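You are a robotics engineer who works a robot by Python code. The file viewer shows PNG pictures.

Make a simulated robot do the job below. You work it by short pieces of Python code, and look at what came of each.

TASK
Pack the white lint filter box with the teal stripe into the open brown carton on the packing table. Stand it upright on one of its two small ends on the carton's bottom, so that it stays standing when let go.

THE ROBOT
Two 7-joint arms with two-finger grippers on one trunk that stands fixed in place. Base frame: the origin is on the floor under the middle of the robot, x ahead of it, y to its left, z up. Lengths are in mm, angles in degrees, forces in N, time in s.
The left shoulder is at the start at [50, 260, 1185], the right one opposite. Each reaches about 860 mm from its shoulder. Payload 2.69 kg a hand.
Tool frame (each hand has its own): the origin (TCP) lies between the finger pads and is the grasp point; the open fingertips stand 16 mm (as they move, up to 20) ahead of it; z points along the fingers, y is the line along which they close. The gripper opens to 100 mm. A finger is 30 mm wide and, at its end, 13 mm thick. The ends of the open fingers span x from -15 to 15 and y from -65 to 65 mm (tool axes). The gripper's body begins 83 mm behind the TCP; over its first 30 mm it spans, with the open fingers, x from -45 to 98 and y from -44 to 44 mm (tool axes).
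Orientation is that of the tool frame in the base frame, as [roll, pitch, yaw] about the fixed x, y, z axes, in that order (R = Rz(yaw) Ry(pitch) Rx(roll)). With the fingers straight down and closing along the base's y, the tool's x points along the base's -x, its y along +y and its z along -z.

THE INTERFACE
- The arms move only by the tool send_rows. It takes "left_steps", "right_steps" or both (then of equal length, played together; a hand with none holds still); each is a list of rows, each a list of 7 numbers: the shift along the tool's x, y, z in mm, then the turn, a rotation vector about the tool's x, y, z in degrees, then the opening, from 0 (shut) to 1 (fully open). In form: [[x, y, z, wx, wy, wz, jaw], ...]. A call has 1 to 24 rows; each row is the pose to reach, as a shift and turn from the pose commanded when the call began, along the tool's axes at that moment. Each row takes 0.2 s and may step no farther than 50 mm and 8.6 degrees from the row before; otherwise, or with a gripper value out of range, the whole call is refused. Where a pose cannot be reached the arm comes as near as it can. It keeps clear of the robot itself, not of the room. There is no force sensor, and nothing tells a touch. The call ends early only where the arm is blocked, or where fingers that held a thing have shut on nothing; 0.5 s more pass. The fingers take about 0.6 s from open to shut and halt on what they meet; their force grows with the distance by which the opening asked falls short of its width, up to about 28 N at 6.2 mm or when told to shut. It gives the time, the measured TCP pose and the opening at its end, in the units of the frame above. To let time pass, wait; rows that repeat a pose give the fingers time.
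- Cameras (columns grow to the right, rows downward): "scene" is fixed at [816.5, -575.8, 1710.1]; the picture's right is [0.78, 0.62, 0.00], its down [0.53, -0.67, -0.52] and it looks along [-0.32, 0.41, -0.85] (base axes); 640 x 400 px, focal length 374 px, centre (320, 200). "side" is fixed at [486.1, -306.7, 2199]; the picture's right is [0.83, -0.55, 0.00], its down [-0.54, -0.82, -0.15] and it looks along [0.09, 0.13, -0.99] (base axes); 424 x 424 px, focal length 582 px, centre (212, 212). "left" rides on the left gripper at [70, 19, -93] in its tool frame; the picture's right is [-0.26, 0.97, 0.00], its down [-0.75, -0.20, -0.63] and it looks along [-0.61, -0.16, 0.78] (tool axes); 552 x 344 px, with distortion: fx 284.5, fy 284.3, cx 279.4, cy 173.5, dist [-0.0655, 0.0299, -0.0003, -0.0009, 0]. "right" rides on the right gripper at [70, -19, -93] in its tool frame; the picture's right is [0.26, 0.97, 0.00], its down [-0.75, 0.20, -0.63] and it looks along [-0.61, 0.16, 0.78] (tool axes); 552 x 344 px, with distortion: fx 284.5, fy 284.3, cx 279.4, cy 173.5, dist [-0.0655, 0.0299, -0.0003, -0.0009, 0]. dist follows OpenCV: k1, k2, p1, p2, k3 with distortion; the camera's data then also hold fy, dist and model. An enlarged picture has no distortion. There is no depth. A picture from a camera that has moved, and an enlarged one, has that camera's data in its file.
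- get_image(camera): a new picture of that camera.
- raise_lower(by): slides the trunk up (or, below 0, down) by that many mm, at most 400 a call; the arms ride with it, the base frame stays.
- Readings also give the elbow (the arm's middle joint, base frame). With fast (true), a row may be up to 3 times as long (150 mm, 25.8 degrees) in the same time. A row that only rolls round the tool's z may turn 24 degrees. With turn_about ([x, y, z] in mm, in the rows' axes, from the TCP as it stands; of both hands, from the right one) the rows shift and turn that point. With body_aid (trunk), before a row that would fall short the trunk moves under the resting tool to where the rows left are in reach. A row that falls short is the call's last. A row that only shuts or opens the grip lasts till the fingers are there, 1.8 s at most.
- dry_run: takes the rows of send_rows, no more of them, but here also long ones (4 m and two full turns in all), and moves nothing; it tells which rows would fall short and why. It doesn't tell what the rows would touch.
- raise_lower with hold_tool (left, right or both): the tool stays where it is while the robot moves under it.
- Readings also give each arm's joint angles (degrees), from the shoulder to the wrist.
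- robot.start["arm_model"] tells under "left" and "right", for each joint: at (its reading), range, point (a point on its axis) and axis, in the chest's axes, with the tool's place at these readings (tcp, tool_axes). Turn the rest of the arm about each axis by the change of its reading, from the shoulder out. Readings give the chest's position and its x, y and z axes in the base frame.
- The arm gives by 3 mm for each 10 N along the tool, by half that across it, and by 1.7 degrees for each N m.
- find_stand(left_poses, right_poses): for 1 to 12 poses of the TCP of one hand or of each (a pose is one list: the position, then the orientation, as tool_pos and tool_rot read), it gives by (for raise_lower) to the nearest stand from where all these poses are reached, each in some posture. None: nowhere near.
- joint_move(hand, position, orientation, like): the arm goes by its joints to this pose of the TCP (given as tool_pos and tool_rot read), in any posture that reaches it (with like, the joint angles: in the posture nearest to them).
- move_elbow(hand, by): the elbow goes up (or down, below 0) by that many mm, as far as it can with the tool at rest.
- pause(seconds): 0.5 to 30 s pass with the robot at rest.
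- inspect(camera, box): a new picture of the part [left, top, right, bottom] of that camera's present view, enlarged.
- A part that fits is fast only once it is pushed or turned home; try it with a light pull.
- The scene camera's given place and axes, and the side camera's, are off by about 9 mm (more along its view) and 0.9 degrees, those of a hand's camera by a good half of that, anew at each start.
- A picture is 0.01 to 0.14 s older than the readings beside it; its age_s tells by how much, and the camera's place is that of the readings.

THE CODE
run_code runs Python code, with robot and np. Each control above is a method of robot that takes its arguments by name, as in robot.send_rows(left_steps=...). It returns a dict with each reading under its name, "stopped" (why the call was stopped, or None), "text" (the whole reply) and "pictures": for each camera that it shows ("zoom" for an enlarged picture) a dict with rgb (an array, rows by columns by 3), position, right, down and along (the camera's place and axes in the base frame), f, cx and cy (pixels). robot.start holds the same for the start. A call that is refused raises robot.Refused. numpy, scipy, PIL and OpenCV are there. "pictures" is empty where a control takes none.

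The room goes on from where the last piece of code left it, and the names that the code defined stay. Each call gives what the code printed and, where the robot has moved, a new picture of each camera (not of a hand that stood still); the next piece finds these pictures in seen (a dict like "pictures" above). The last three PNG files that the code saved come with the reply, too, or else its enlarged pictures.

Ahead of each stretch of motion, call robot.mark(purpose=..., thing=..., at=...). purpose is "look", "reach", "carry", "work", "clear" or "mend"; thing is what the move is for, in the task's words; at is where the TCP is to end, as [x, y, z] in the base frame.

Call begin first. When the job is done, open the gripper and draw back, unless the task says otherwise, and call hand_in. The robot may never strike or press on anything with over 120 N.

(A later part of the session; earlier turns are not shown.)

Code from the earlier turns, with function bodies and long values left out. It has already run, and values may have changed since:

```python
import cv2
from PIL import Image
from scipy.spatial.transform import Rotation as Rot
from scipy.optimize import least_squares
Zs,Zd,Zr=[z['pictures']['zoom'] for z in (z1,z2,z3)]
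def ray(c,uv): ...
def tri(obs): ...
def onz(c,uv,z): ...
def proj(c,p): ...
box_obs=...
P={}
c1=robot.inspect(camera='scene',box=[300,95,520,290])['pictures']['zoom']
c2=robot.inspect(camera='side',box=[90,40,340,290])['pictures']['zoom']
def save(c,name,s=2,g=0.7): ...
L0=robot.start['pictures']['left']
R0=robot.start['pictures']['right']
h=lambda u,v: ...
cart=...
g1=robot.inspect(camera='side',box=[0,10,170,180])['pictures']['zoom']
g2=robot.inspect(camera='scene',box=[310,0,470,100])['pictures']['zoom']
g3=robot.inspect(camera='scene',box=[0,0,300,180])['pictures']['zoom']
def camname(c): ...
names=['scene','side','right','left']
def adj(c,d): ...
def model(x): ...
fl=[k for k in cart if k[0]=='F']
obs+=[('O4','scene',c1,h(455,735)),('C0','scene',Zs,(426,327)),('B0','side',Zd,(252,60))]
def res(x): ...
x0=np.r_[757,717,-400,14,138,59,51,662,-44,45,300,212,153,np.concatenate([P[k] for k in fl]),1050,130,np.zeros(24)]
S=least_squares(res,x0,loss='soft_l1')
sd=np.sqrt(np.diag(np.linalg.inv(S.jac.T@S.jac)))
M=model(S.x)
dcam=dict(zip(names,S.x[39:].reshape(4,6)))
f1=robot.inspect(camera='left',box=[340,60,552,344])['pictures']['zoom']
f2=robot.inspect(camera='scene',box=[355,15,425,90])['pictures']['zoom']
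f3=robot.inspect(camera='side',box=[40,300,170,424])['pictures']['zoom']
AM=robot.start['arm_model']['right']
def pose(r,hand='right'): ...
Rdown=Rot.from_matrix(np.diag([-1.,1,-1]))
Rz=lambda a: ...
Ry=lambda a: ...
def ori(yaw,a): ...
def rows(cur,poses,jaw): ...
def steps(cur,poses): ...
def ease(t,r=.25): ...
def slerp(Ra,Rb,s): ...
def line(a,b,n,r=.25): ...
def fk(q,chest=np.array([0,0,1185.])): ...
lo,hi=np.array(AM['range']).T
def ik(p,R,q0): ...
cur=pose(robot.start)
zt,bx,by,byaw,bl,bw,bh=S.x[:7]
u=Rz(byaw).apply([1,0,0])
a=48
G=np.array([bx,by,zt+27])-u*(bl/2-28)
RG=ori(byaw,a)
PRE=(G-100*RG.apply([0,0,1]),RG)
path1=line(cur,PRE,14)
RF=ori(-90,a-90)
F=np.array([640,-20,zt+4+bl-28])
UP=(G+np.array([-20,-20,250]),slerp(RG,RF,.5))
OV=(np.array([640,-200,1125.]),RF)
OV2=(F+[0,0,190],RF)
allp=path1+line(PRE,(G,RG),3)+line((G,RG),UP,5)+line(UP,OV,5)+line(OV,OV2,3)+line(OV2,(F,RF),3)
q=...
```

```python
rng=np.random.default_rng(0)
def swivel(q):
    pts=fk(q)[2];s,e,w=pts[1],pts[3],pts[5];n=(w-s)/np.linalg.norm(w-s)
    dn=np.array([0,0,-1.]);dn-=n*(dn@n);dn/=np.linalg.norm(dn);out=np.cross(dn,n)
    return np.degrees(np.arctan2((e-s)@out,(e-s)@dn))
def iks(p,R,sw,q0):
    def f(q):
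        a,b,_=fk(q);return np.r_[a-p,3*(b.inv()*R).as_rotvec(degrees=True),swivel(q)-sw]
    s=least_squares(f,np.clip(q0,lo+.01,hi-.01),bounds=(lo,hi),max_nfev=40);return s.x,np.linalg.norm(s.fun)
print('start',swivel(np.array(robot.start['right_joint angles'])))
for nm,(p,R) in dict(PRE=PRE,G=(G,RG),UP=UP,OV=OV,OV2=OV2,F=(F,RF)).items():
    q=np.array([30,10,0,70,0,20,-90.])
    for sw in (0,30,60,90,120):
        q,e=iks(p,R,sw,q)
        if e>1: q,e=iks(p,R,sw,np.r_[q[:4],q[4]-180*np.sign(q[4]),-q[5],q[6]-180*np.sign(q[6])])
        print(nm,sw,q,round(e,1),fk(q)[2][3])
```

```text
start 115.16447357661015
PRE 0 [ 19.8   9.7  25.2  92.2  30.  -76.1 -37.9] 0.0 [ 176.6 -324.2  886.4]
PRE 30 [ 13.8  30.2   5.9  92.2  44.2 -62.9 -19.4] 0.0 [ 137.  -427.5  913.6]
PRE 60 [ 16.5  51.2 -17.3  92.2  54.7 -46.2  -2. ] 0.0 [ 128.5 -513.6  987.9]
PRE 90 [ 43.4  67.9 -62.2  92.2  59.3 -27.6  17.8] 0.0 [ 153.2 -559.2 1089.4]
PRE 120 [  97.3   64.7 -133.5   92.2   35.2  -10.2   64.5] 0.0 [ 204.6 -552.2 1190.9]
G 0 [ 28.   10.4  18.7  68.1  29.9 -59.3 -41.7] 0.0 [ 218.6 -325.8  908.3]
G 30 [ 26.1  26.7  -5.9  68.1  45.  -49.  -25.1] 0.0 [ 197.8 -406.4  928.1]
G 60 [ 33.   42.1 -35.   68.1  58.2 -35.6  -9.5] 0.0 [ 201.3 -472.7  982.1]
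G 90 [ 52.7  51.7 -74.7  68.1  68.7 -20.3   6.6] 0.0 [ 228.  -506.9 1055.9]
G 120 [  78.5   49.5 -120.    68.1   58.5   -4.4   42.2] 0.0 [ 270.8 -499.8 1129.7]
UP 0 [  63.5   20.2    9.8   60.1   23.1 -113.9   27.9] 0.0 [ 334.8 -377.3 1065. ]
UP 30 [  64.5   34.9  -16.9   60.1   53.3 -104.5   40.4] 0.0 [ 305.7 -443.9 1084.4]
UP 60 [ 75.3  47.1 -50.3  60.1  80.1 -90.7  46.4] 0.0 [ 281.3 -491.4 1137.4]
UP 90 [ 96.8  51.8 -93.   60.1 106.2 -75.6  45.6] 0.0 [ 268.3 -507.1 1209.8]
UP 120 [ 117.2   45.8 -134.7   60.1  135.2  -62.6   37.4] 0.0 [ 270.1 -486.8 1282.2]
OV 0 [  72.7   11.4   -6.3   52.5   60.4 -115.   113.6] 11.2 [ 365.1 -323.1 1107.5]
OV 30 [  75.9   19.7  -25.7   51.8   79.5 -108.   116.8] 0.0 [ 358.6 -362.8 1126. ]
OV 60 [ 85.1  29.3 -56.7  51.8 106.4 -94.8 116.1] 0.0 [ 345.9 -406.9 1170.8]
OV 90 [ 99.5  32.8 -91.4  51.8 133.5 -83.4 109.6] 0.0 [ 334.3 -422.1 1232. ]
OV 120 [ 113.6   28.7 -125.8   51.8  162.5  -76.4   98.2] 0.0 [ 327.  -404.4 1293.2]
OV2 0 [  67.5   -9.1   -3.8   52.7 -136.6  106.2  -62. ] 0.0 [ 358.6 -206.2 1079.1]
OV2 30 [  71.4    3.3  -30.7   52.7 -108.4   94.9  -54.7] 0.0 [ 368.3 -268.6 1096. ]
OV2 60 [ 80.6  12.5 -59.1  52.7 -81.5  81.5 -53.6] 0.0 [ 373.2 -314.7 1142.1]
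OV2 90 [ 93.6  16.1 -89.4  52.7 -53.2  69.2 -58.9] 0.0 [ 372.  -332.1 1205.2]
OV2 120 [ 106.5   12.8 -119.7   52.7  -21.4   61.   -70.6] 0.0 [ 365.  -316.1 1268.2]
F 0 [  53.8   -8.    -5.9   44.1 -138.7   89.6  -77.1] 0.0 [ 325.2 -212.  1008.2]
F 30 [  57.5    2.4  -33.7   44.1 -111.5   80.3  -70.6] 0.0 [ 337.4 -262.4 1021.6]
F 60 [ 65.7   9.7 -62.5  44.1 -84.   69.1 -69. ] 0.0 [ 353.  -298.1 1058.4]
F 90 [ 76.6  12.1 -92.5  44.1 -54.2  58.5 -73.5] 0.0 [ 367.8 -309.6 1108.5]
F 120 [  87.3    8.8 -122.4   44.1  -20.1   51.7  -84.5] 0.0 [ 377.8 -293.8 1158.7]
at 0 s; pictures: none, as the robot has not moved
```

```python
def boxpts(x,y,z,n=4):
    return np.array(np.meshgrid(np.linspace(*x,n),np.linspace(*y,n),np.linspace(*z,n))).reshape(3,-1).T
HP=np.vstack([boxpts((-15,15),(-65,65),(-83,18)),boxpts((-45,98),(-44,44),(-113,-83)),boxpts((-50,50),(-50,50),(-255,-113)),boxpts((45,98),(-44,0),(-150,-113))])
def quad(a,b,c,d,n=30):
    s,t=np.meshgrid(np.linspace(0,1,n),np.linspace(0,1,n));s=s.reshape(-1,1);t=t.reshape(-1,1)
    return (1-s)*(1-t)*M[a]+s*(1-t)*M[b]+s*t*M[c]+(1-s)*t*M[d]
from scipy.spatial import cKDTree
def cartontree():
    return cKDTree(np.vstack([quad(*k.split()) for k in ['R1 R4 Fn4 Fn1','R4 R3 Fr3 Fr4','R3 R2 Ff2 Ff3','R2 R1 Fl1 Fl2','R1 R2 B2 B1','R2 R3 B3 B2','R3 R4 B4 B3','R4 R1 B1 B4']]))
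CT=cartontree()
q0=np.array(robot.start['right_joint angles'])
for sw in (45,60,75):
    q1,e=iks(*PRE,sw,np.array([16.5,51,-17,92,55,-46,-2.]));print(sw,q1,e)
    for s in np.linspace(0,1,11):
        p,R,pts=fk(q0+(q1-q0)*s);W=R.apply(HP)+p
        print('  ',p,np.round(R.apply([0,0,1]),2).tolist(),np.round(R.apply([0,1,0]),2).tolist(),round(CT.query(W)[0].min()),round(W[:,2].min()-zt))
```

```text
45 [ 13.6  40.8  -4.6  92.2  49.9 -54.8 -10.7] 2.1529043022268258e-13
   [ 328.8 -299.1 1213.4] [-0.0, 0.0, -1.0] [0.0, 1.0, 0.0] 278 427
   [ 357.2 -267.6 1228.5] [0.1, 0.44, -0.89] [0.3, 0.84, 0.45] 292 414
   [ 394.4 -258.1 1268.3] [0.25, 0.76, -0.6] [0.55, 0.4, 0.73] 291 437
   [ 437.4 -283.2 1314.8] [0.43, 0.88, -0.22] [0.7, -0.16, 0.7] 320 487
   [ 482.5 -342.5 1345.1] [0.61, 0.78, 0.13] [0.71, -0.61, 0.34] 369 481
   [ 525.9 -422.8 1339.4] [0.78, 0.53, 0.34] [0.61, -0.76, -0.21] 374 428
   [ 564.1 -501.  1288.1] [0.91, 0.22, 0.36] [0.42, -0.55, -0.72] 336 363
   [ 593.7 -552.4 1195.1] [0.98, -0.02, 0.19] [0.19, -0.07, -0.98] 289 327
   [ 610.8 -558.5 1077.2] [0.99, -0.12, -0.11] [-0.04, 0.46, -0.89] 230 235
   [ 611.3 -512.9  958.2] [0.9, -0.05, -0.43] [-0.2, 0.84, -0.5] 156 130
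   [ 592.1 -423.1  861.8] [0.72, 0.18, -0.67] [-0.24, 0.97, 0.0] 106 71
60 [ 16.5  51.2 -17.3  92.2  54.7 -46.2  -2. ] 3.526708106492625e-13
   [ 328.8 -299.1 1213.4] [-0.0, 0.0, -1.0] [0.0, 1.0, 0.0] 278 427
   [ 354.3 -270.3 1223.8] [0.07, 0.42, -0.9] [0.33, 0.84, 0.42] 289 411
   [ 390.1 -259.8 1256. ] [0.21, 0.74, -0.64] [0.61, 0.42, 0.67] 288 427
   [ 433.9 -279.1 1294.6] [0.38, 0.87, -0.3] [0.78, -0.13, 0.62] 307 470
   [ 481.4 -328.9 1319.9] [0.57, 0.82, 0.02] [0.79, -0.56, 0.25] 347 486
   [ 527.9 -398.3 1314.3] [0.75, 0.61, 0.23] [0.66, -0.7, -0.29] 348 426
   [ 569.  -468.2 1268.3] [0.9, 0.35, 0.27] [0.42, -0.49, -0.77] 312 364
   [ 599.9 -517.3 1184.2] [0.98, 0.11, 0.14] [0.14, -0.03, -0.99] 264 330
   [ 616.5 -528.9 1074.9] [0.99, -0.01, -0.12] [-0.1, 0.48, -0.87] 201 233
   [ 614.7 -495.9  960.5] [0.91, 0.02, -0.42] [-0.24, 0.84, -0.49] 140 131
   [ 592.1 -423.1  861.8] [0.72, 0.18, -0.67] [-0.24, 0.97, -0.0] 106 71
75 [ 24.9  60.8 -34.9  92.2  58.1 -37.    7.2] 1.1051935421294985e-12
   [ 328.8 -299.1 1213.4] [-0.0, 0.0, -1.0] [0.0, 1.0, 0.0] 278 427
   [ 351.2 -274.9 1219.8] [0.05, 0.4, -0.91] [0.37, 0.84, 0.39] 287 409
   [ 385.2 -265.8 1245.1] [0.18, 0.71, -0.68] [0.67, 0.42, 0.61] 289 419
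   [ 428.4 -281.9 1275.9] [0.35, 0.86, -0.37] [0.84, -0.11, 0.53] 299 456
   [ 476.3 -324.3 1295.5] [0.54, 0.84, -0.08] [0.84, -0.52, 0.15] 330 479
   [ 524.1 -384.2 1288.2] [0.72, 0.68, 0.13] [0.67, -0.65, -0.37] 317 424
   [ 566.7 -445.4 1245.6] [0.88, 0.45, 0.18] [0.39, -0.43, -0.81] 279 363
   [ 599.1 -490.  1168.7] [0.97, 0.23, 0.08] [0.08, 0.01, -1.0] 229 330
   [ 616.6 -503.6 1068. ] [0.98, 0.1, -0.15] [-0.18, 0.49, -0.85] 172 225
   [ 615.1 -480.1  959.8] [0.9, 0.09, -0.42] [-0.29, 0.84, -0.46] 124 130
   [ 592.1 -423.1  861.8] [0.72, 0.18, -0.67] [-0.24, 0.97, 0.0] 106 71
at 0 s; pictures: none, as the robot has not moved
```

```python
def evalj(q1,show=False):
    ps=[fk(q0+(q1-q0)*s) for s in np.linspace(0,1,21)]
    L=sum(np.linalg.norm(ps[i+1][0]-ps[i][0]) for i in range(20));A=sum(np.degrees((ps[i][1].inv()*ps[i+1][1]).magnitude()) for i in range(20))
    cl=min(CT.query(R.apply(HP)+p)[0].min() for p,R,_ in ps)
    if show:
        for p,R,_ in ps[::2]: print('  ',p,np.round(R.apply([0,0,1]),2).tolist(),np.round(R.apply([0,1,0]),2).tolist())
    return round(L),round(np.linalg.norm(ps[-1][0]-ps[0][0])),round(A),round(cl)
for a_ in (44,48):
  RG_=ori(byaw,a_);PRE_=(G-100*RG_.apply([0,0,1]),RG_)
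  for sw in (85,95,105,115):
    q1,e=iks(*PRE_,sw,np.array([55,70,-80,92,-120,25,-155.]))
    q=q1
    for p,R in line(PRE_,(G,RG_),5): q,e2=ik(p,R,q)
    print(a_,sw,q1,round(e,1),evalj(q1,sw==95),'G',q,round(e2,1),round(swivel(q)))
```

```text
44 85 [  42.1   65.5  -56.3   90.9 -117.4   35.9 -167.3] 0.0 (579, 455, 69, 98) G [  60.8   51.5  -86.2   67.2 -105.9   21.6 -172. ] 0.1 97
   [ 328.8 -299.1 1213.4] [-0.0, 0.0, -1.0] [0.0, 1.0, 0.0]
   [ 366.9 -349.  1205.3] [0.14, 0.08, -0.99] [0.11, 0.99, 0.1]
   [ 398.7 -401.4 1188. ] [0.27, 0.13, -0.95] [0.19, 0.96, 0.18]
   [ 425.4 -450.1 1159.9] [0.38, 0.14, -0.91] [0.24, 0.94, 0.25]
   [ 449.2 -489.2 1121.4] [0.46, 0.14, -0.88] [0.26, 0.92, 0.29]
   [ 472.3 -514.6 1075.3] [0.52, 0.13, -0.84] [0.26, 0.92, 0.31]
   [ 496.3 -524.  1025.6] [0.56, 0.13, -0.82] [0.22, 0.93, 0.3]
   [ 521.7 -517.3  976.8] [0.59, 0.12, -0.79] [0.16, 0.95, 0.26]
   [ 547.8 -496.   932.6] [0.62, 0.12, -0.77] [0.06, 0.98, 0.2]
   [ 573.4 -462.9  895.5] [0.65, 0.14, -0.75] [-0.08, 0.99, 0.12]
   [ 596.8 -422.   866.8] [0.67, 0.17, -0.72] [-0.24, 0.97, -0.0]
44 95 [  58.6   68.2  -78.7   90.9 -115.5   29.5 -161.4] 0.0 (586, 455, 76, 98) G [  60.8   51.5  -86.3   67.2 -105.8   21.6 -172. ] 0.1 97
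44 105 [  77.5   68.1 -103.4   90.9 -114.8   22.9 -154.4] 0.0 (587, 455, 85, 98) G [  71.5   50.9 -104.9   67.2 -100.3   14.9 -167.1] 0.0 109
44 115 [  93.7   65.2 -125.4   90.9 -116.7   16.4 -145. ] 0.0 (582, 455, 94, 98) G [  84.9   46.2 -130.6   67.2  -92.     4.5 -160. ] 0.2 128
48 85 [  35.8   66.   -51.7   92.2 -120.8   30.7 -166. ] 0.0 (580, 456, 70, 106) G [  54.5   52.   -77.9   68.1 -110.9   19.2 -172. ] 0.0 92
   [ 328.8 -299.1 1213.4] [-0.0, 0.0, -1.0] [0.0, 1.0, 0.0]
   [ 369.5 -347.9 1204. ] [0.15, 0.08, -0.99] [0.11, 0.99, 0.09]
   [ 403.6 -400.1 1186.3] [0.29, 0.12, -0.95] [0.19, 0.97, 0.17]
   [ 431.9 -449.4 1158.4] [0.4, 0.12, -0.91] [0.24, 0.94, 0.23]
   [ 456.4 -490.1 1120.8] [0.48, 0.11, -0.87] [0.27, 0.93, 0.27]
   [ 479.1 -517.7 1075.7] [0.55, 0.1, -0.83] [0.26, 0.92, 0.28]
   [ 501.8 -529.5 1026.6] [0.6, 0.08, -0.8] [0.23, 0.93, 0.27]
   [ 525.3 -524.5  977.6] [0.64, 0.08, -0.77] [0.16, 0.96, 0.24]
   [ 549.3 -503.6  932.4] [0.67, 0.09, -0.74] [0.06, 0.98, 0.18]
   [ 572.2 -468.7  893.4] [0.7, 0.12, -0.7] [-0.07, 0.99, 0.1]
   [ 592.1 -423.1  861.8] [0.72, 0.18, -0.67] [-0.24, 0.97, 0.0]
48 95 [  52.4   69.3  -74.2   92.2 -121.2   24.5 -157.9] 0.0 (593, 456, 78, 106) G [  54.6   52.   -78.    68.1 -110.8   19.2 -172. ] 0.0 92
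48 105 [  72.7   69.6 -100.2   92.2 -124.5   18.3 -147. ] 0.0 (605, 456, 88, 106) G [  72.    51.4 -108.2   68.1 -110.6    8.6 -155.5] 0.0 112
48 115 [  90.5   66.9 -123.9   92.2 -134.5   12.6 -129.6] 0.0 (614, 456, 101, 106) G [  80.2   48.8 -123.3   68.1 -132.1    3.3 -125.3] 0.0 122
at 0 s; pictures: none, as the robot has not moved
```

```python
a=47
RG=ori(byaw,a);RF=ori(-90,a-90)
PRE=(G-85*u+np.array([0,0,62]),RG)
q1,e=iks(*PRE,98,np.array([55,70,-80,92,-120,25,-155.]));print(PRE[0],q1,e,evalj(q1))
UP=(G+np.array([-20,-20,250]),slerp(RG,RF,.5));OV=(np.array([640,-200,1125.]),RF);OV2=(F+[0,0,190],RF)
q=q1;worst=0
for p,R in line(PRE,(G,RG),4)+line((G,RG),UP,8)+line(UP,OV,6)+line(OV,OV2,3)+line(OV2,(F,RF),3):
    q,e=ik(p,R,q);worst=max(worst,e);print(p,q,round(e,1))
if worst<1:
    robot.mark(purpose='reach',thing='white lint filter box with the teal stripe',at=[float(v) for v in G])
    r=robot.joint_move(hand='right',position=PRE[0].tolist(),orientation=RG.as_euler('xyz',degrees=True).tolist(),like=q1.tolist())
    print(r['text'])
```

```text
[ 581.8 -425.7  856.9] [  55.9   70.8  -79.8   93.4 -121.8   23.4 -155.6] 4.151938679020251e-13 (591, 455, 78, 114)
[ 595.5 -422.3  846.6] [  56.2   67.8  -80.2   89.8 -121.    22.8 -156.8] 0.0
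[ 623.  -415.5  825.9] [  56.8   61.7  -81.3   81.9 -118.3   21.4 -160.5] 0.0
[ 650.5 -408.6  805.2] [  57.6   55.4  -82.6   72.9 -113.1   19.6 -166.4] 0.0
[ 664.3 -405.2  794.9] [  57.9   52.1  -83.2   67.9 -109.1   18.7 -170.7] 0.0
[ 663.4 -406.   805.3] [  59.    52.9  -82.7   69.4 -108.9   21.6 -168.3] 0.0
[ 660.9 -408.5  836.6] [  62.5   54.8  -81.6   72.5 -106.5   30.2 -162.6] 0.0
[ 657.6 -411.9  878.2] [  67.4   56.1  -79.9   74.3 -101.8   41.5 -156.4] 0.0
[ 654.3 -415.2  919.9] [  72.3   56.3  -78.3   73.6  -96.8   52.4 -150.8] 0.0
[ 650.9 -418.5  961.6] [  77.3   55.3  -76.8   70.7  -92.    63.  -145.2] 0.0
[ 647.6 -421.9 1003.2] [  82.2   53.4  -75.5   65.7  -87.7   73.  -139.6] 0.0
[ 645.1 -424.4 1034.5] [  85.9   51.4  -74.7   60.7  -84.9   80.2 -135.4] 0.0
[ 644.3 -425.2 1044.9] [  87.1   50.6  -74.5   58.7  -84.    82.6 -134.1] 0.0
[ 643.9 -408.5 1050.8] [  87.9   48.9  -74.5   57.9  -82.8   84.6 -129.1] 0.0
[ 643.1 -362.7 1067.2] [  89.4   44.2  -74.    55.4  -78.9   89.1 -115.5] 0.0
[ 642.1 -312.6 1085. ] [  90.3   39.5  -73.1   52.8  -73.9   92.  -100.7] 0.0
[ 641.2 -262.6 1102.8] [ 90.6  35.6 -71.7  51.3 -68.7  92.6 -85.5] 0.0
[ 640.3 -216.7 1119.1] [ 90.3  32.7 -70.4  51.4 -64.   90.8 -71.3] 0.0
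[ 640. -200. 1125.] [ 90.1  31.8 -69.9  51.8 -62.4  89.6 -66.1] 0.0
[ 640.  -150.  1110.3] [ 88.6  28.5 -70.7  54.8 -63.5  84.7 -62.2] 0.0
[ 640.   -70.  1086.9] [ 87.1  21.2 -72.5  55.3 -65.8  78.  -57.6] 0.0
[ 640.   -20.  1072.2] [ 86.4  15.5 -73.7  53.  -67.2  74.5 -55.8] 0.0
[ 640.   -20.  1019.5] [ 81.7  15.8 -74.8  53.4 -68.4  70.9 -58.6] 0.0
[640. -20. 935.] [ 74.5  14.2 -76.   49.7 -69.6  65.9 -65.3] 0.0
[640.  -20.  882.2] [ 70.3  11.7 -76.2  44.  -69.7  63.7 -71.1] 0.0
clock: 3.9
left_tool_pos: [509.5, 59.0, 1178.1]
left_tool_rot: [-180.0, 0.0, -179.9]
left_finger_gap: 100.2
left_joint angles: [110.4, 15.0, -85.5, 75.1, -73.0, 104.1, -116.9]
left_elbow: [354.2, 323.7, 1300.1]
right_tool_pos: [581.2, -425.7, 857.1]
right_tool_rot: [-179.8, 47.2, -165.8]
right_finger_gap: 99.8
right_joint angles: [54.4, 70.7, -78.0, 93.4, -121.9, 23.5, -156.2]
right_elbow: [155.3, -564.5, 1112.8]
trunk travel left (down, up): [-242.0, 80.0]
chest position: [0.3, -0.4, 1186.1]
chest axes: [[1.0, 0.0, 0.0], [0.0, 1.0, 0.0], [0.0, 0.0, 1.0]]
at 4 s; pictures: scene, right, side
```

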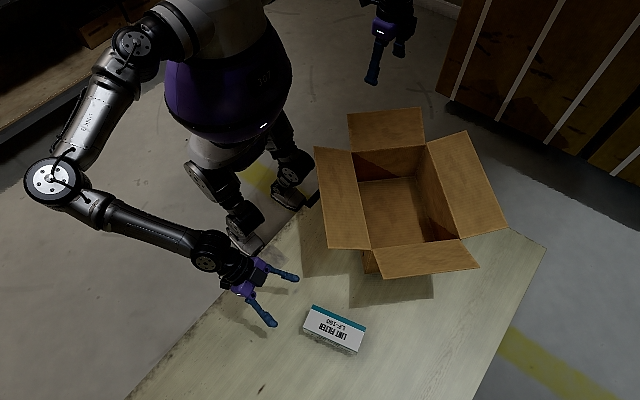

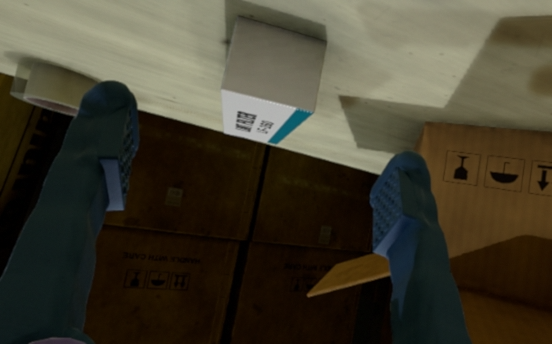

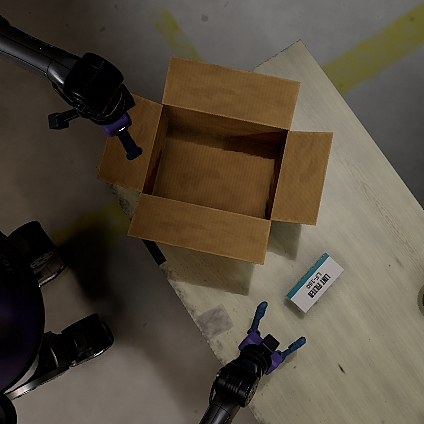

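```python
rPRE=r;seenPRE=dict(seen)
p1=robot.inspect(camera='right',box=[190,0,360,155])['pictures']['zoom']
p2=robot.inspect(camera='scene',box=[225,245,325,335])['pictures']['zoom']
p3=robot.inspect(camera='side',box=[225,292,315,382])['pictures']['zoom']
save(p1,'c1.png',g=.8);save(p2,'c2.png',g=.6);save(p3,'c3.png',g=.6)
for k in ('A0','D0','A','D','B','C'): print(k,2*proj(adj(p1,dcam['right']),M[k]))
for k in ('O4','Fr4'): print(k,proj(adj(seen['right'],dcam['right']),M[k]))
```

```text
A0 [802.1 250. ]
D0 [406.2 135.2]
A [746.4 554.9]
D [337.8 455.3]
B [571.8 677.3]
C [340.6 626.3]
O4 [428.2 131.7]
Fr4 [310.2 303.2]
at 4 s; pictures: c1.png, c2.png, c3.png
```

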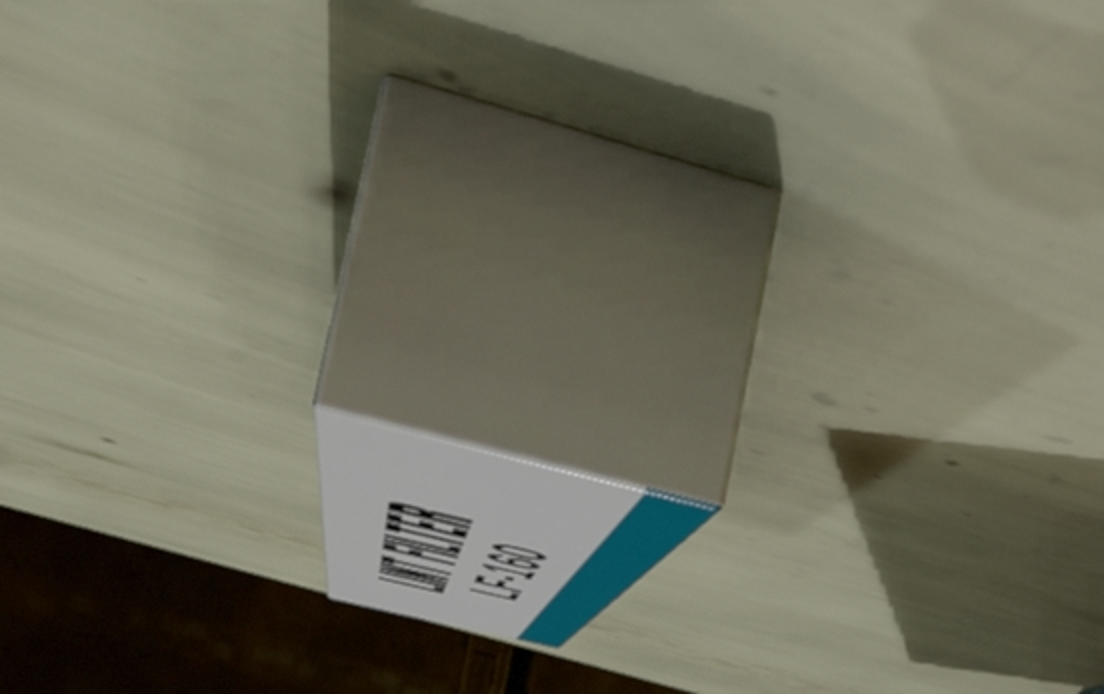

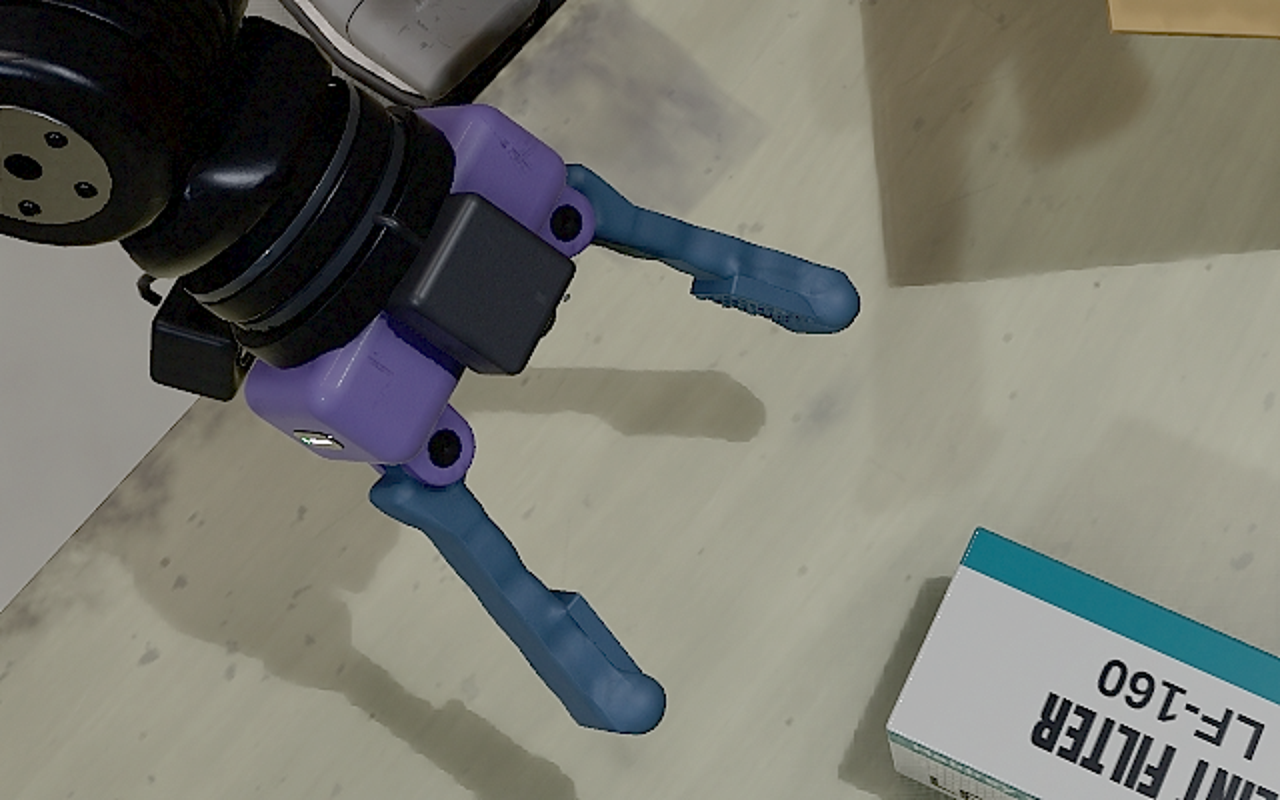

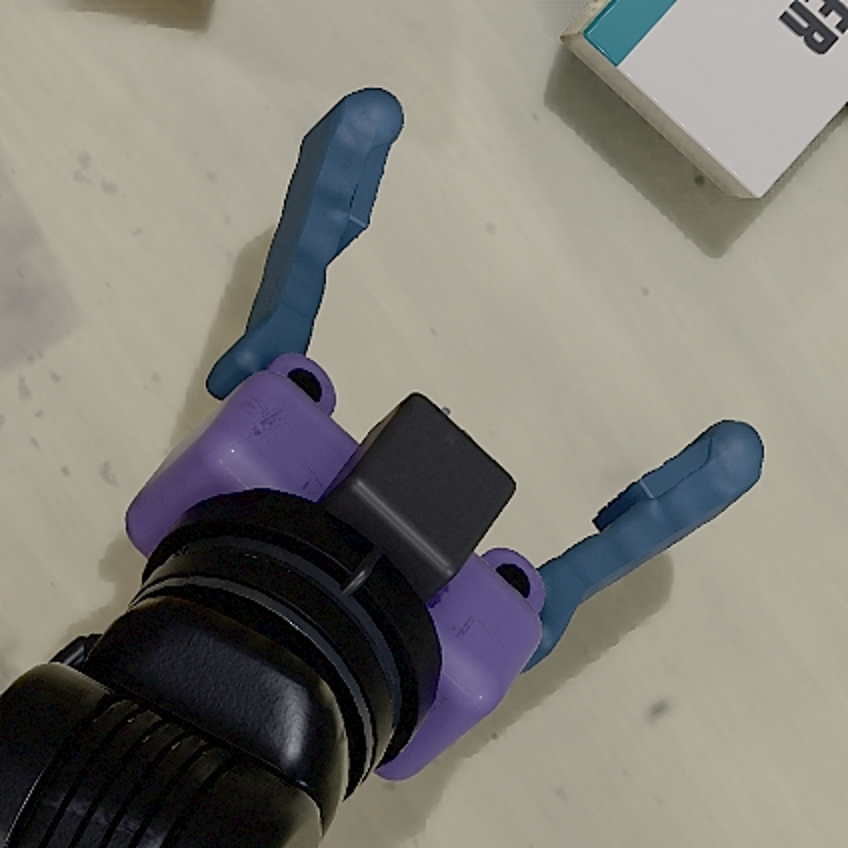

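```python
obs+=[(k,'right',p1,h(*uv)) for k,uv in dict(A0=(782,188),D0=(385,73),A=(723,506),D=(313,402),B=(560,649),C=(328,599)).items()]
obs+=[('O4','right',seen['right'],(425,121.5)),('Fr4','right',seen['right'],(306.5,295))]
Pp=pose(rPRE);Ps=pose(robot.start);Pl=pose(robot.start,'left')
# (feature, sign x, sign y, hand pose, camera name, picture, uv)
hobs=[('piv',1,1,Pp,'scene',p2,h(566,222)),('piv',1,-1,Pp,'scene',p2,h(444,447)),('piv',1,1,Pp,'side',p3,h(304,386)),('piv',1,-1,Pp,'side',p3,h(513,581)),
('tip',1,1,Pp,'scene',p2,h(830,301)),('tip',1,-1,Pp,'scene',p2,h(636,702)),('tip',1,1,Pp,'side',p3,h(373,118)),('tip',1,-1,Pp,'side',p3,h(733,451)),
('tip',1,-1,Pl,'scene',f2,h(478,724)),('tip',-1,-1,Pl,'scene',f2,h(397,686)),('tip',1,-1,Pl,'side',g1,h(689,703)),('tip',-1,-1,Pl,'side',g1,h(650,728)),
('tip',1,1,Ps,'side',f3,h(527,169)),('tip',1,-1,Ps,'side',f3,h(763,558)),('tip',1,-1,Ps,'scene',g3,h(798,568)),('tip',1,1,Ps,'scene',g3,h(985,417))]
def res2(x):
    M=model(x);d=x[39:63].reshape(4,6);r=[]
    for k,n,c,uv in obs:
        s=c['f']/robot.start['pictures'][n]['f']
        sig=0.4 if k[0] in 'ACD' or k in('B','B0') else (0.6 if k[0]=='F' else 1.2)
        if n in('right','left'): sig*=1.5
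        r+=list((proj(adj(c,d[names.index(n)]),M[k])-np.array(uv)-.5)/s/sig)
    ft=dict(tip=x[63:66],piv=x[66:69])
    for k,sx,sy,(p,R),n,c,uv in hobs:
        s=c['f']/robot.start['pictures'][n]['f']
        r+=list((proj(adj(c,d[names.index(n)]),p+R.apply(ft[k]*[sx,sy,1]))-np.array(uv)-.5)/s/.6)
    r+=list((x[63:66]-[-8,57.5,9])/1.)+list((x[66:69]-[-15,33,-73])/8.)
    for i in range(4):
        s=1 if i<2 else .55
        r+=list(d[i,:3]/(np.array([5,5,8])*s))+list(d[i,3:]/(.52*s))
    r+=[x[37]-1050,x[38]-130]
    return np.array(r)
S2=least_squares(res2,np.r_[S.x,-8,57.5,9,-15,33,-73])
sd=np.sqrt(np.diag(np.linalg.inv(S2.jac.T@S2.jac)))
print(S2.x[:13],sd[:13]);print(np.round(S2.x[39:63].reshape(4,6),2).tolist(),S2.x[63:],np.sqrt(np.mean(S2.fun**2)),np.abs(S2.fun).max())
M=model(S2.x);dcam=dict(zip(names,S2.x[39:63].reshape(4,6)));CT=cartontree()
for k in M: print(k,M[k])
for sy in (1,-1): print(proj(adj(seen['right'],dcam['right']),Pp[0]+Pp[1].apply(S2.x[63:66]*[-1,sy,1])))
```

```text
[ 760.1  712.7 -392.7   14.   139.3   59.2   48.7  661.4  -38.1   44.6
  296.   212.8  153.7] [1.5 0.9 0.7 0.2 0.6 0.4 0.5 1.  1.2 0.2 1.6 1.6 2.3]
[[5.97, -3.91, -11.41, 0.39, -0.24, 0.89], [0.93, 3.02, -0.49, 0.26, -0.47, -0.27], [4.88, 0.77, 12.09, 0.17, -0.06, 0.12], [3.51, 3.4, 5.58, -0.17, 0.38, -0.02]] [ -8.3  57.7   8.8 -11.7  32.  -75. ] 0.49497054826876574 2.7467150030865706
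A0 [ 638.  -380.8  760.1]
A [ 638.  -380.8  808.8]
B0 [ 773.1 -347.2  760.1]
B [ 773.1 -347.2  808.8]
C0 [ 787.4 -404.7  760.1]
C [ 787.4 -404.7  808.8]
D0 [ 652.2 -438.2  760.1]
D [ 652.2 -438.2  808.8]
R1 [481.7  -7.4 913.8]
B1 [484.5  -7.4 764.1]
O1 [478.9  -7.4 760.1]
R2 [633.2 142.  913.8]
B2 [633.2 139.2 764.1]
O2 [633.2 144.8 760.1]
R3 [841.  -68.7 913.8]
B3 [838.2 -68.7 764.1]
O3 [843.8 -68.7 760.1]
R4 [ 689.5 -218.1  913.8]
B4 [ 689.5 -215.3  764.1]
O4 [ 689.5 -220.9  760.1]
Fn1 [407.1 -79.  954.9]
Fn4 [ 617.2 -292.   953.5]
Fr4 [ 756.1 -283.6  966.9]
Fr3 [ 904.2 -136.   967.3]
Ff3 [914.6   2.1 954.2]
Ff2 [704.5 213.7 955.8]
Fl1 [417.5  60.1 966.4]
Fl2 [566.3 204.8 967.4]
T [1050.   130.   760.1]
[408.3 170.7]
[114.2 105.1]
at 4 s; pictures: none, as the robot has not moved
```

```python
t1=robot.inspect(camera='right',box=[60,65,160,155])['pictures']['zoom']
t2=robot.inspect(camera='right',box=[355,135,455,225])['pictures']['zoom']
for t,sy,nm in ((t1,-1,'c1.png'),(t2,1,'c2.png')):
    im=cv2.resize((255*(t['rgb']/255.)**.55).astype(np.uint8),None,fx=2,fy=2,interpolation=cv2.INTER_CUBIC)
    for d,col in ((dcam['right'],(255,0,0)),(np.zeros(6),(255,255,0))):
        c=adj(t,d);ctr=Pp[0]+Pp[1].apply(S2.x[63:66]*[-1,sy,1]);v=ctr-c['position'];v/=np.linalg.norm(v)
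        e1=np.cross(v,[0,0,1]);e1/=np.linalg.norm(e1);e2=np.cross(v,e1)
        pts=np.array([2*proj(c,ctr+7*(np.cos(w)*e1+np.sin(w)*e2)) for w in np.linspace(0,6.28,40)]).astype(np.int32)
        cv2.polylines(im,[pts],True,col,1);print(2*proj(c,ctr))
    Image.fromarray(im).save(nm)
```

```text
[587.8 312.9]
[816.8 376.2]
[572.1 274.8]
[558.5 285.7]
at 4 s; pictures: c1.png, c2.png
```

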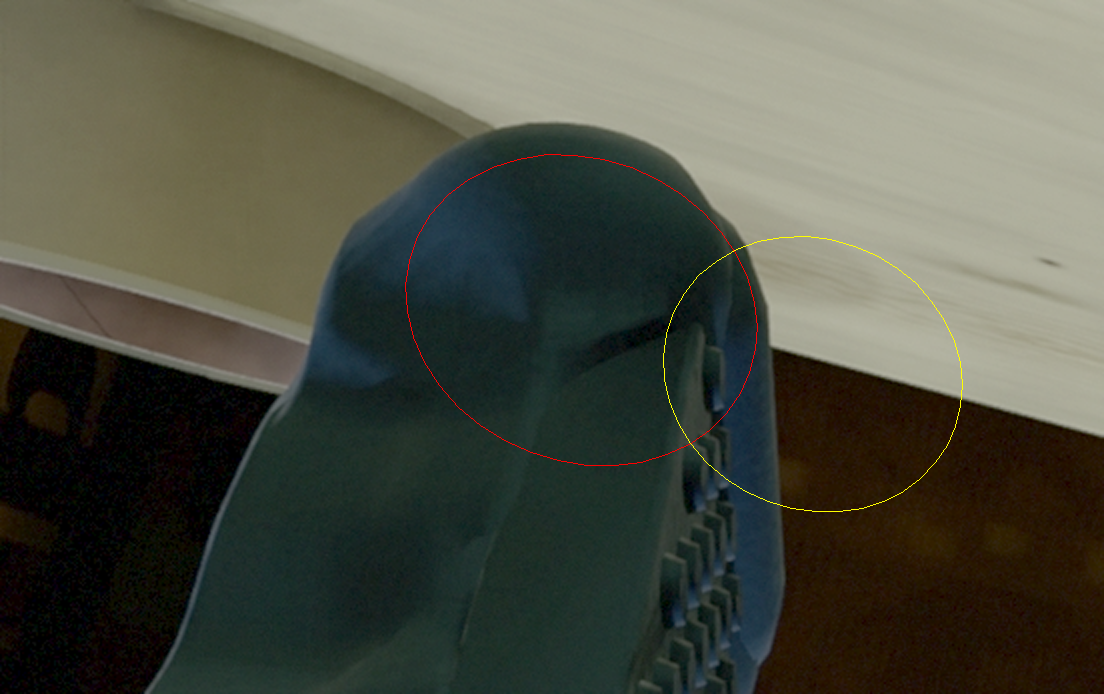

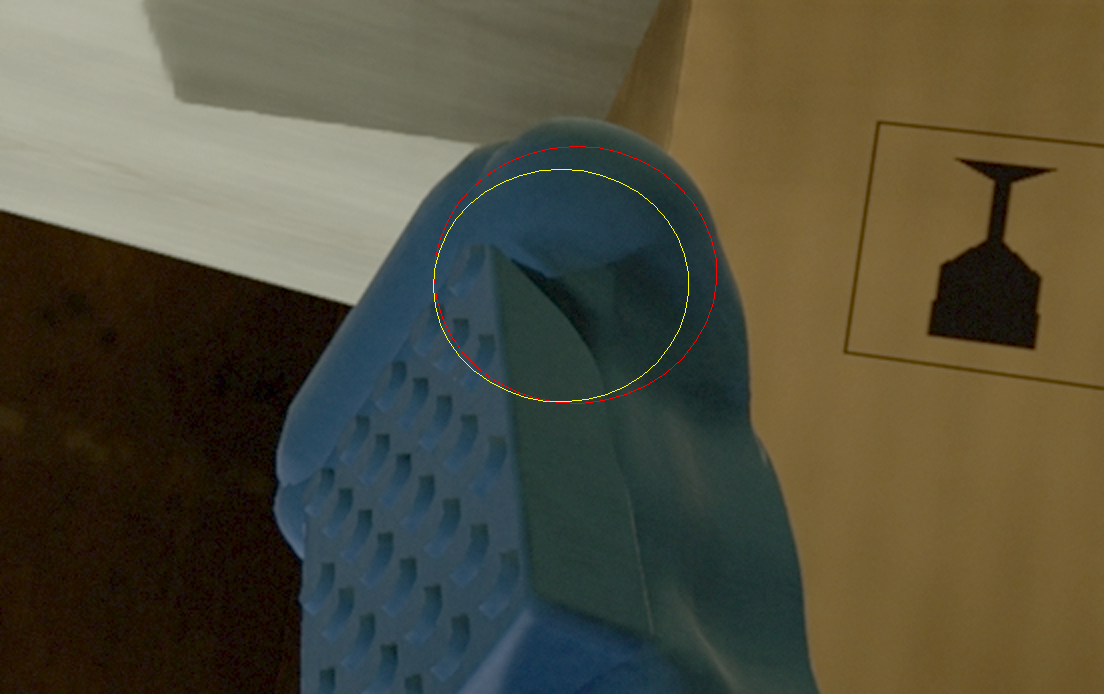

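```python
zt,bx,by,byaw,bl,bw,bh=S2.x[:7]
u=Rz(byaw).apply([1,0,0]);gd=29;gh=27
G=np.array([bx,by,zt+gh])-u*(bl/2-gd);RG=ori(byaw,a)
cur=PRE
def cyl(r,z0,z1): return np.array([[r*np.cos(w),r*np.sin(w),z] for w in np.linspace(0,6.28,24) for z in np.linspace(z0,z1,6)])
HP=np.vstack([boxpts((-15,15),(-65,65),(-83,18)),boxpts((-22,22),(-46,46),(-125,-83)),boxpts((-46,0),(-19,19),(-125,-83)),cyl(44,-160,-115),cyl(55,-255,-160),boxpts((45,98),(-44,0),(-130,-83))])
BP=RG.inv().apply(Rz(byaw).apply(boxpts((-bl/2,bl/2),(-bw/2,bw/2),(0,bh),6))+[bx,by,zt]-G)
for yawF in (-75,-85,-95):
  for xy in ((661,-38),(650,-20),(645,-10)):
    RF=ori(yawF,a-90);F=np.array([*xy,zt+4+bl-gd]);w=F-205*RF.apply([0,0,1])
    print(yawF,xy,'hand',round(CT.query(RF.apply(HP)+F)[0].min()),'box',round(CT.query(RF.apply(BP)+F)[0].min()),'reach',round(np.linalg.norm(w-[50,-260,1186])))
appr=line(cur,(G,RG),6,.3);print(G,steps(cur,appr))
RF=ori(-88,a-90);F=np.array([648,-17,zt+4+bl-gd])
UP=(G+np.array([-20,-20,250]),slerp(RG,RF,.5));OV=(np.array([640,-200,1125.]),RF);OV2=(F+[0,0,190],RF)
print(robot.dry_run(right_steps=rows(cur,appr+[UP,OV,OV2,(F,RF)],1))['text'])
```

```text
-75 (661, -38) hand 20 box 66 reach 673
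-75 (650, -20) hand 24 box 61 reach 665
-75 (645, -10) hand 27 box 57 reach 662
-85 (661, -38) hand 18 box 65 reach 649
-85 (650, -20) hand 22 box 60 reach 641
-85 (645, -10) hand 24 box 56 reach 638
-95 (661, -38) hand 15 box 65 reach 626
-95 (650, -20) hand 19 box 60 reach 618
-95 (645, -10) hand 22 box 57 reach 615
[ 673.2 -402.5  787.1] (np.float64(27.94323544237334), np.float64(0.001098445691110933))
every row is in reach
at 4 s; pictures: scene, side
```

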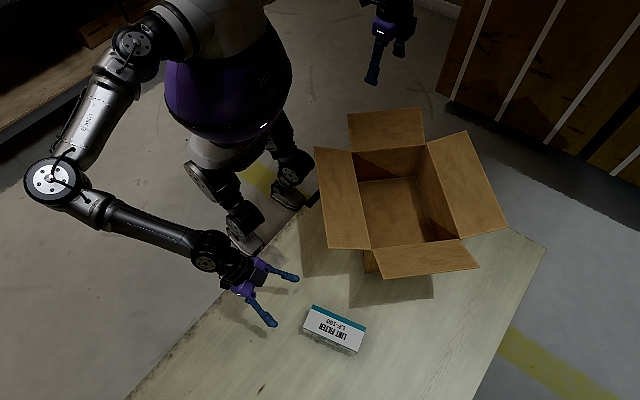

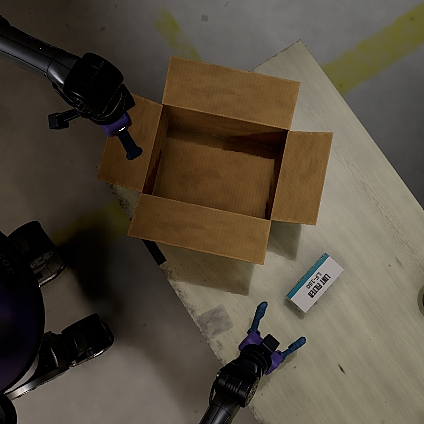

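```python
gh=28.5
G=np.array([bx,by,zt+gh])-u*(bl/2-gd)
appr=line(cur,(G,RG),6,.3)
robot.mark(purpose='reach',thing='white lint filter box with the teal stripe',at=[float(v) for v in G])
r=robot.send_rows(right_steps=rows(cur,appr+[(G,RG)],[1]*6+[0]))
cur=(G,RG);rG=r;print(r['text'])
```

```text
clock: 6.7
left_tool_pos: [509.6, 59.0, 1178.1]
left_tool_rot: [-180.0, 0.0, -179.9]
left_finger_gap: 100.2
left_joint angles: [110.4, 15.0, -85.5, 75.0, -73.0, 104.2, -117.0]
left_elbow: [354.2, 323.7, 1300.1]
right_tool_pos: [673.7, -402.4, 788.2]
right_tool_rot: [-179.9, 47.2, -165.8]
right_finger_gap: 60.4
right_joint angles: [60.1, 50.0, -87.1, 64.7, -105.2, 16.7, -172.9]
right_elbow: [250.5, -500.3, 1075.0]
right joints allow a turn about the tool's z of: [360.0, 0.0]
trunk travel left (down, up): [-242.0, 80.0]
chest position: [0.3, -0.4, 1185.7]
chest axes: [[1.0, 0.0, 0.0], [0.0, 1.0, 0.0], [0.0, 0.0, 1.0]]
at 7 s; pictures: scene, right, side
```

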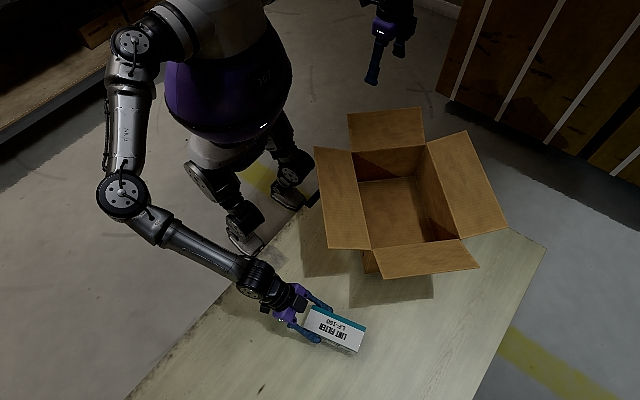

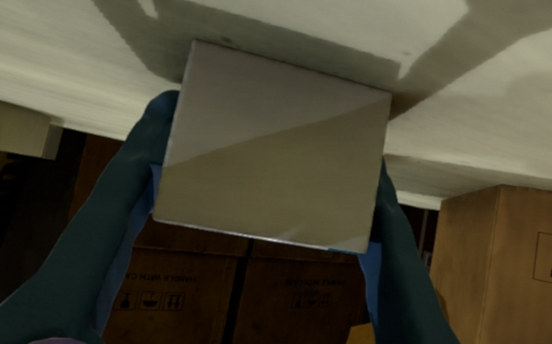

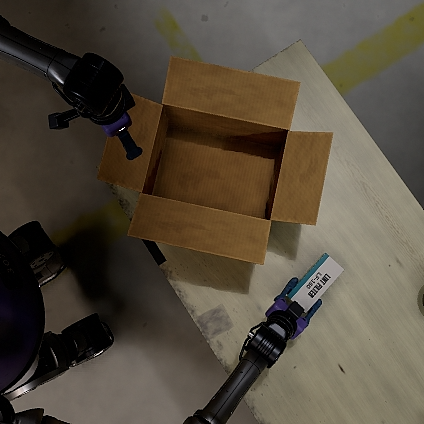

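```python
seenG=dict(seen)
for k in ('A0','D0','A','D'): print(k,proj(adj(seen['right'],dcam['right']),M[k]))
BP=RG.inv().apply(Rz(byaw).apply(boxpts((-bl/2,bl/2),(-bw/2,bw/2),(0,bh),6))+[bx,by,zt]-G)
RF=ori(-92,a-90);F=np.array([650,-18,zt+4+bl-gd]);H=F+[0,0,110]
LT=cKDTree(Pl[1].apply(HP)+Pl[0])
from scipy.special import comb
def bez(C,n=400):
    t=np.linspace(0,1,n)[:,None];k=len(C)-1
    c=sum(comb(k,i)*t**i*(1-t)**(k-i)*np.array(C[i],float) for i in range(k+1))
    s=np.r_[0,np.cumsum(np.linalg.norm(np.diff(c,axis=0),axis=1))]
    return (lambda f:np.array([np.interp(f*s[-1],s,c[:,j]) for j in range(3)])),s[-1]
cv,Ln=bez([G,G+[0,0,170],[640,-450,1200],[645,-180,1150],[652,-10,1170],H]);print(Ln)
n=24
carry=[(cv(ease((i+1)/n,.2)),slerp(RG,RF,ease((i+1-2)/19,.18))) for i in range(n)]
print(steps(cur,carry))
q=np.array(rG['right_joint angles'])
for p,R in carry:
    q,e=ik(p,R,q);W=R.apply(HP)+p;B=R.apply(BP)+p
    droop=min(CT.query((R*Ry(d)).apply(BP)+p)[0].min() for d in (0,20,40))
    print(p,q,round(e,1),'hand',round(CT.query(W)[0].min()),'box',round(CT.query(B)[0].min()),round(droop),round(B[:,2].min()-zt),'left',round(LT.query(np.vstack([W,B]))[0].min()))
print(robot.dry_run(right_steps=rows(cur,carry,0))['text'])
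print(robot.dry_run(right_steps=rows(cur,carry[1:]+[(F,RF)],0))['text'])
```

```text
A0 [390.9  89.1]
D0 [192.7  34.6]
A [365.1 250.2]
D [150.9 213.5]
737.1227777917976
(np.float64(38.38567679300387), np.float64(8.31827280475831))
[ 673.2 -402.5  792.6] [  60.8   50.3  -87.7   65.2 -105.5   17.1 -172. ] 0.0 hand 106 box 147 147 4 left 428
[ 673.1 -402.7  804.6] [  61.8   51.4  -87.4   67.1 -106.6   18.5 -170.6] 0.0 hand 101 box 147 147 16 left 423
[ 672.7 -403.1  824.6] [  63.5   53.1  -86.9   69.9 -107.5   21.5 -168.2] 0.0 hand 85 box 140 133 34 left 415
[ 671.8 -403.7  852.6] [  66.4   54.8  -86.1   72.9 -106.8   27.  -164.9] 0.0 hand 67 box 120 115 58 left 404
[ 670.  -403.9  888.4] [  70.2   56.3  -84.9   75.6 -104.5   34.8 -160.6] 0.0 hand 61 box 99 99 86 left 392
[ 667.6 -402.4  926.6] [  74.7   56.7  -83.5   76.7 -101.    44.1 -155.4] 0.0 hand 56 box 87 85 114 left 381
[ 664.7 -398.   964.6] [  79.2   56.2  -82.2   76.5  -97.6   53.1 -149.8] 0.0 hand 63 box 71 71 142 left 371
[ 661.7 -389.3 1001.9] [  83.5   54.7  -81.    75.2  -94.3   61.7 -143.6] 0.0 hand 77 box 73 73 169 left 355
[ 658.5 -375.  1037.3] [  87.6   52.2  -80.1   73.1  -91.2   69.5 -136.8] 0.0 hand 99 box 69 58 195 left 341
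[ 655.4 -353.8 1069.1] [  91.2   49.   -79.3   70.5  -88.2   76.2 -129.3] 0.0 hand 114 box 62 47 218 left 319
[ 652.8 -326.1 1095.4] [  94.    45.2  -78.8   67.7  -85.2   81.5 -121.1] 0.0 hand 120 box 61 46 237 left 284
[ 650.8 -293.2 1114.9] [  95.8   41.   -78.2   64.8  -82.3   85.2 -112.5] 0.0 hand 124 box 68 58 250 left 249
[ 649.4 -257.  1127.6] [  96.8   36.8  -77.7   62.   -79.4   87.4 -103.7] 0.0 hand 131 box 81 76 257 left 213
[ 648.7 -219.3 1134.3] [ 97.1  32.6 -77.1  59.3 -76.6  88.2 -95.1] 0.0 hand 139 box 90 90 260 left 179
[ 648.4 -180.9 1135.6] [ 96.6  28.7 -76.5  56.9 -74.   87.8 -86.6] 0.0 hand 148 box 97 97 259 left 150
[ 648.5 -142.8 1131.4] [ 95.5  25.  -75.9  54.9 -71.7  86.2 -78.5] 0.0 hand 156 box 101 101 254 left 119
[ 648.9 -105.8 1121.5] [ 93.8  21.7 -75.4  53.3 -69.7  83.6 -70.9] 0.0 hand 160 box 100 100 244 left 92
[ 649.5  -71.5 1104.4] [ 91.3  18.9 -75.   52.3 -68.2  80.  -64. ] 0.0 hand 158 box 90 90 229 left 78
[ 650.   -43.2 1078.7] [ 88.3  16.7 -75.1  51.8 -67.5  75.8 -59.5] 0.0 hand 146 box 81 81 206 left 77
[ 650.3  -26.  1047.5] [ 85.1  15.4 -75.4  51.4 -67.5  72.2 -57.8] 0.0 hand 126 box 69 55 176 left 81
[ 650.3  -19.4 1020.3] [ 82.5  14.7 -75.8  50.9 -67.8  69.8 -58.3] 0.0 hand 100 box 60 36 150 left 82
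[ 650.2  -17.9 1000.4] [ 80.8  14.4 -76.2  50.5 -68.2  68.5 -59.5] 0.0 hand 83 box 59 23 130 left 83
[650.  -17.9 988.4] [ 79.8  14.3 -76.3  50.2 -68.4  67.7 -60.3] 0.0 hand 75 box 59 15 118 left 86
[650.  -18.  984.4] [ 79.4  14.2 -76.4  50.  -68.4  67.5 -60.6] 0.0 hand 72 box 59 14 114 left 86
every row is in reach
every row is in reach
at 7 s; pictures: scene, side
```

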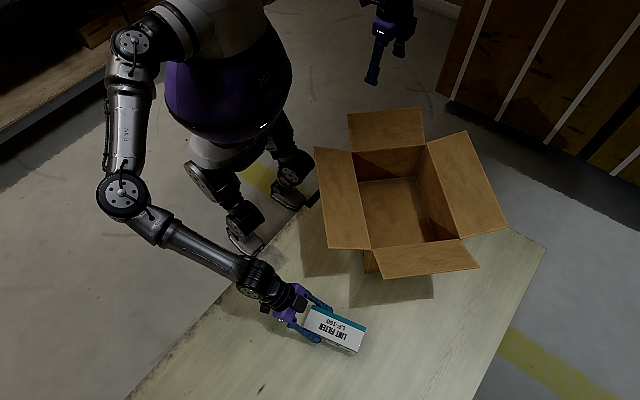

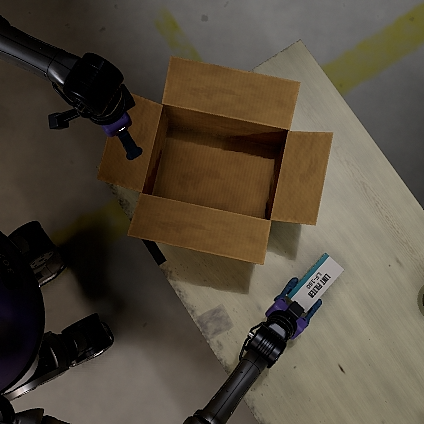

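```python
robot.mark(purpose='carry',thing='white lint filter box with the teal stripe',at=[float(v) for v in F])
r=robot.send_rows(right_steps=rows(cur,carry,0))
cur=carry[-1];rH=r;print(r['stopped'],r['text'])
```

```text
stopped in row 11 (right hand): the held thing left the tool; the commanded pose is now the measured one clock: 9.4
left_tool_pos: [509.7, 58.7, 1178.2]
left_tool_rot: [-180.0, 0.0, -179.9]
left_finger_gap: 100.2
left_joint angles: [110.4, 15.0, -85.5, 75.0, -73.0, 104.2, -117.0]
left_elbow: [354.2, 323.7, 1300.1]
right_tool_pos: [655.0, -339.7, 1082.1]
right_tool_rot: [156.6, 8.3, 145.2]
right_finger_gap: 0.0
right_joint angles: [92.0, 47.0, -77.9, 68.9, -87.3, 79.4, -125.1]
right_elbow: [287.7, -489.6, 1194.9]
right joints allow a turn about the tool's z of: [290.0, -40.0]
trunk travel left (down, up): [-242.0, 80.0]
chest position: [0.4, -0.8, 1185.7]
chest axes: [[1.0, 0.0, -0.0001], [0.0, 1.0, 0.0004], [0.0001, -0.0004, 1.0]]
stopped in row 11 (right hand): the held thing left the tool; the commanded pose is now the measured one
at 9 s; pictures: scene, right, side
```

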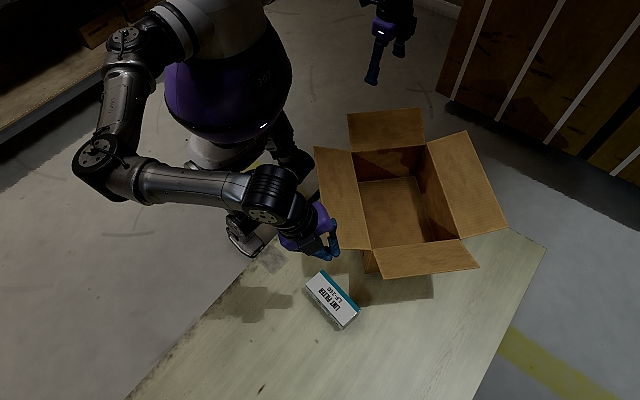

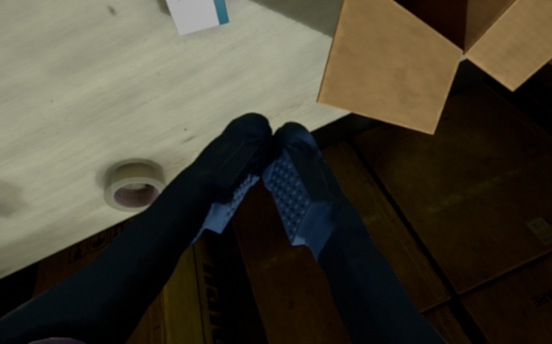

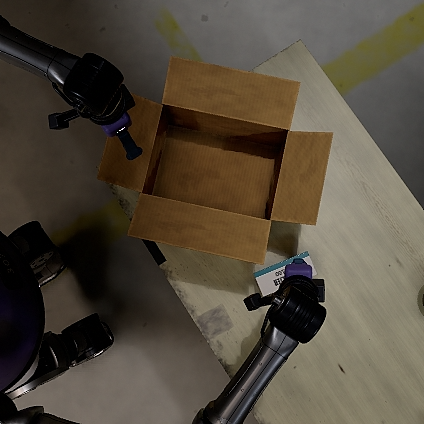

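```python
seenD=dict(seen);rD=r;cur=pose(r)
k1=robot.inspect(camera='right',box=[160,100,380,280])['pictures']['zoom']
k2=robot.inspect(camera='scene',box=[275,195,385,345])['pictures']['zoom']
save(k1,'c1.png',g=.5);save(k2,'c2.png',g=.6)
a1=cv2.resize(seenG['scene']['rgb'][275:365,265:375],None,fx=6,fy=6,interpolation=cv2.INTER_CUBIC)
a2=cv2.resize(seenG['side']['rgb'][248:338,262:352],None,fx=6,fy=6,interpolation=cv2.INTER_CUBIC)
a3=cv2.resize(seenG['right']['rgb'],(1200,748),interpolation=cv2.INTER_CUBIC)
Image.fromarray((255*(np.vstack([np.hstack([a1,a2]),a3])/255.)**.55).astype(np.uint8)).save('c3.png')
```

```text
at 9 s; pictures: c1.png, c2.png, c3.png
```

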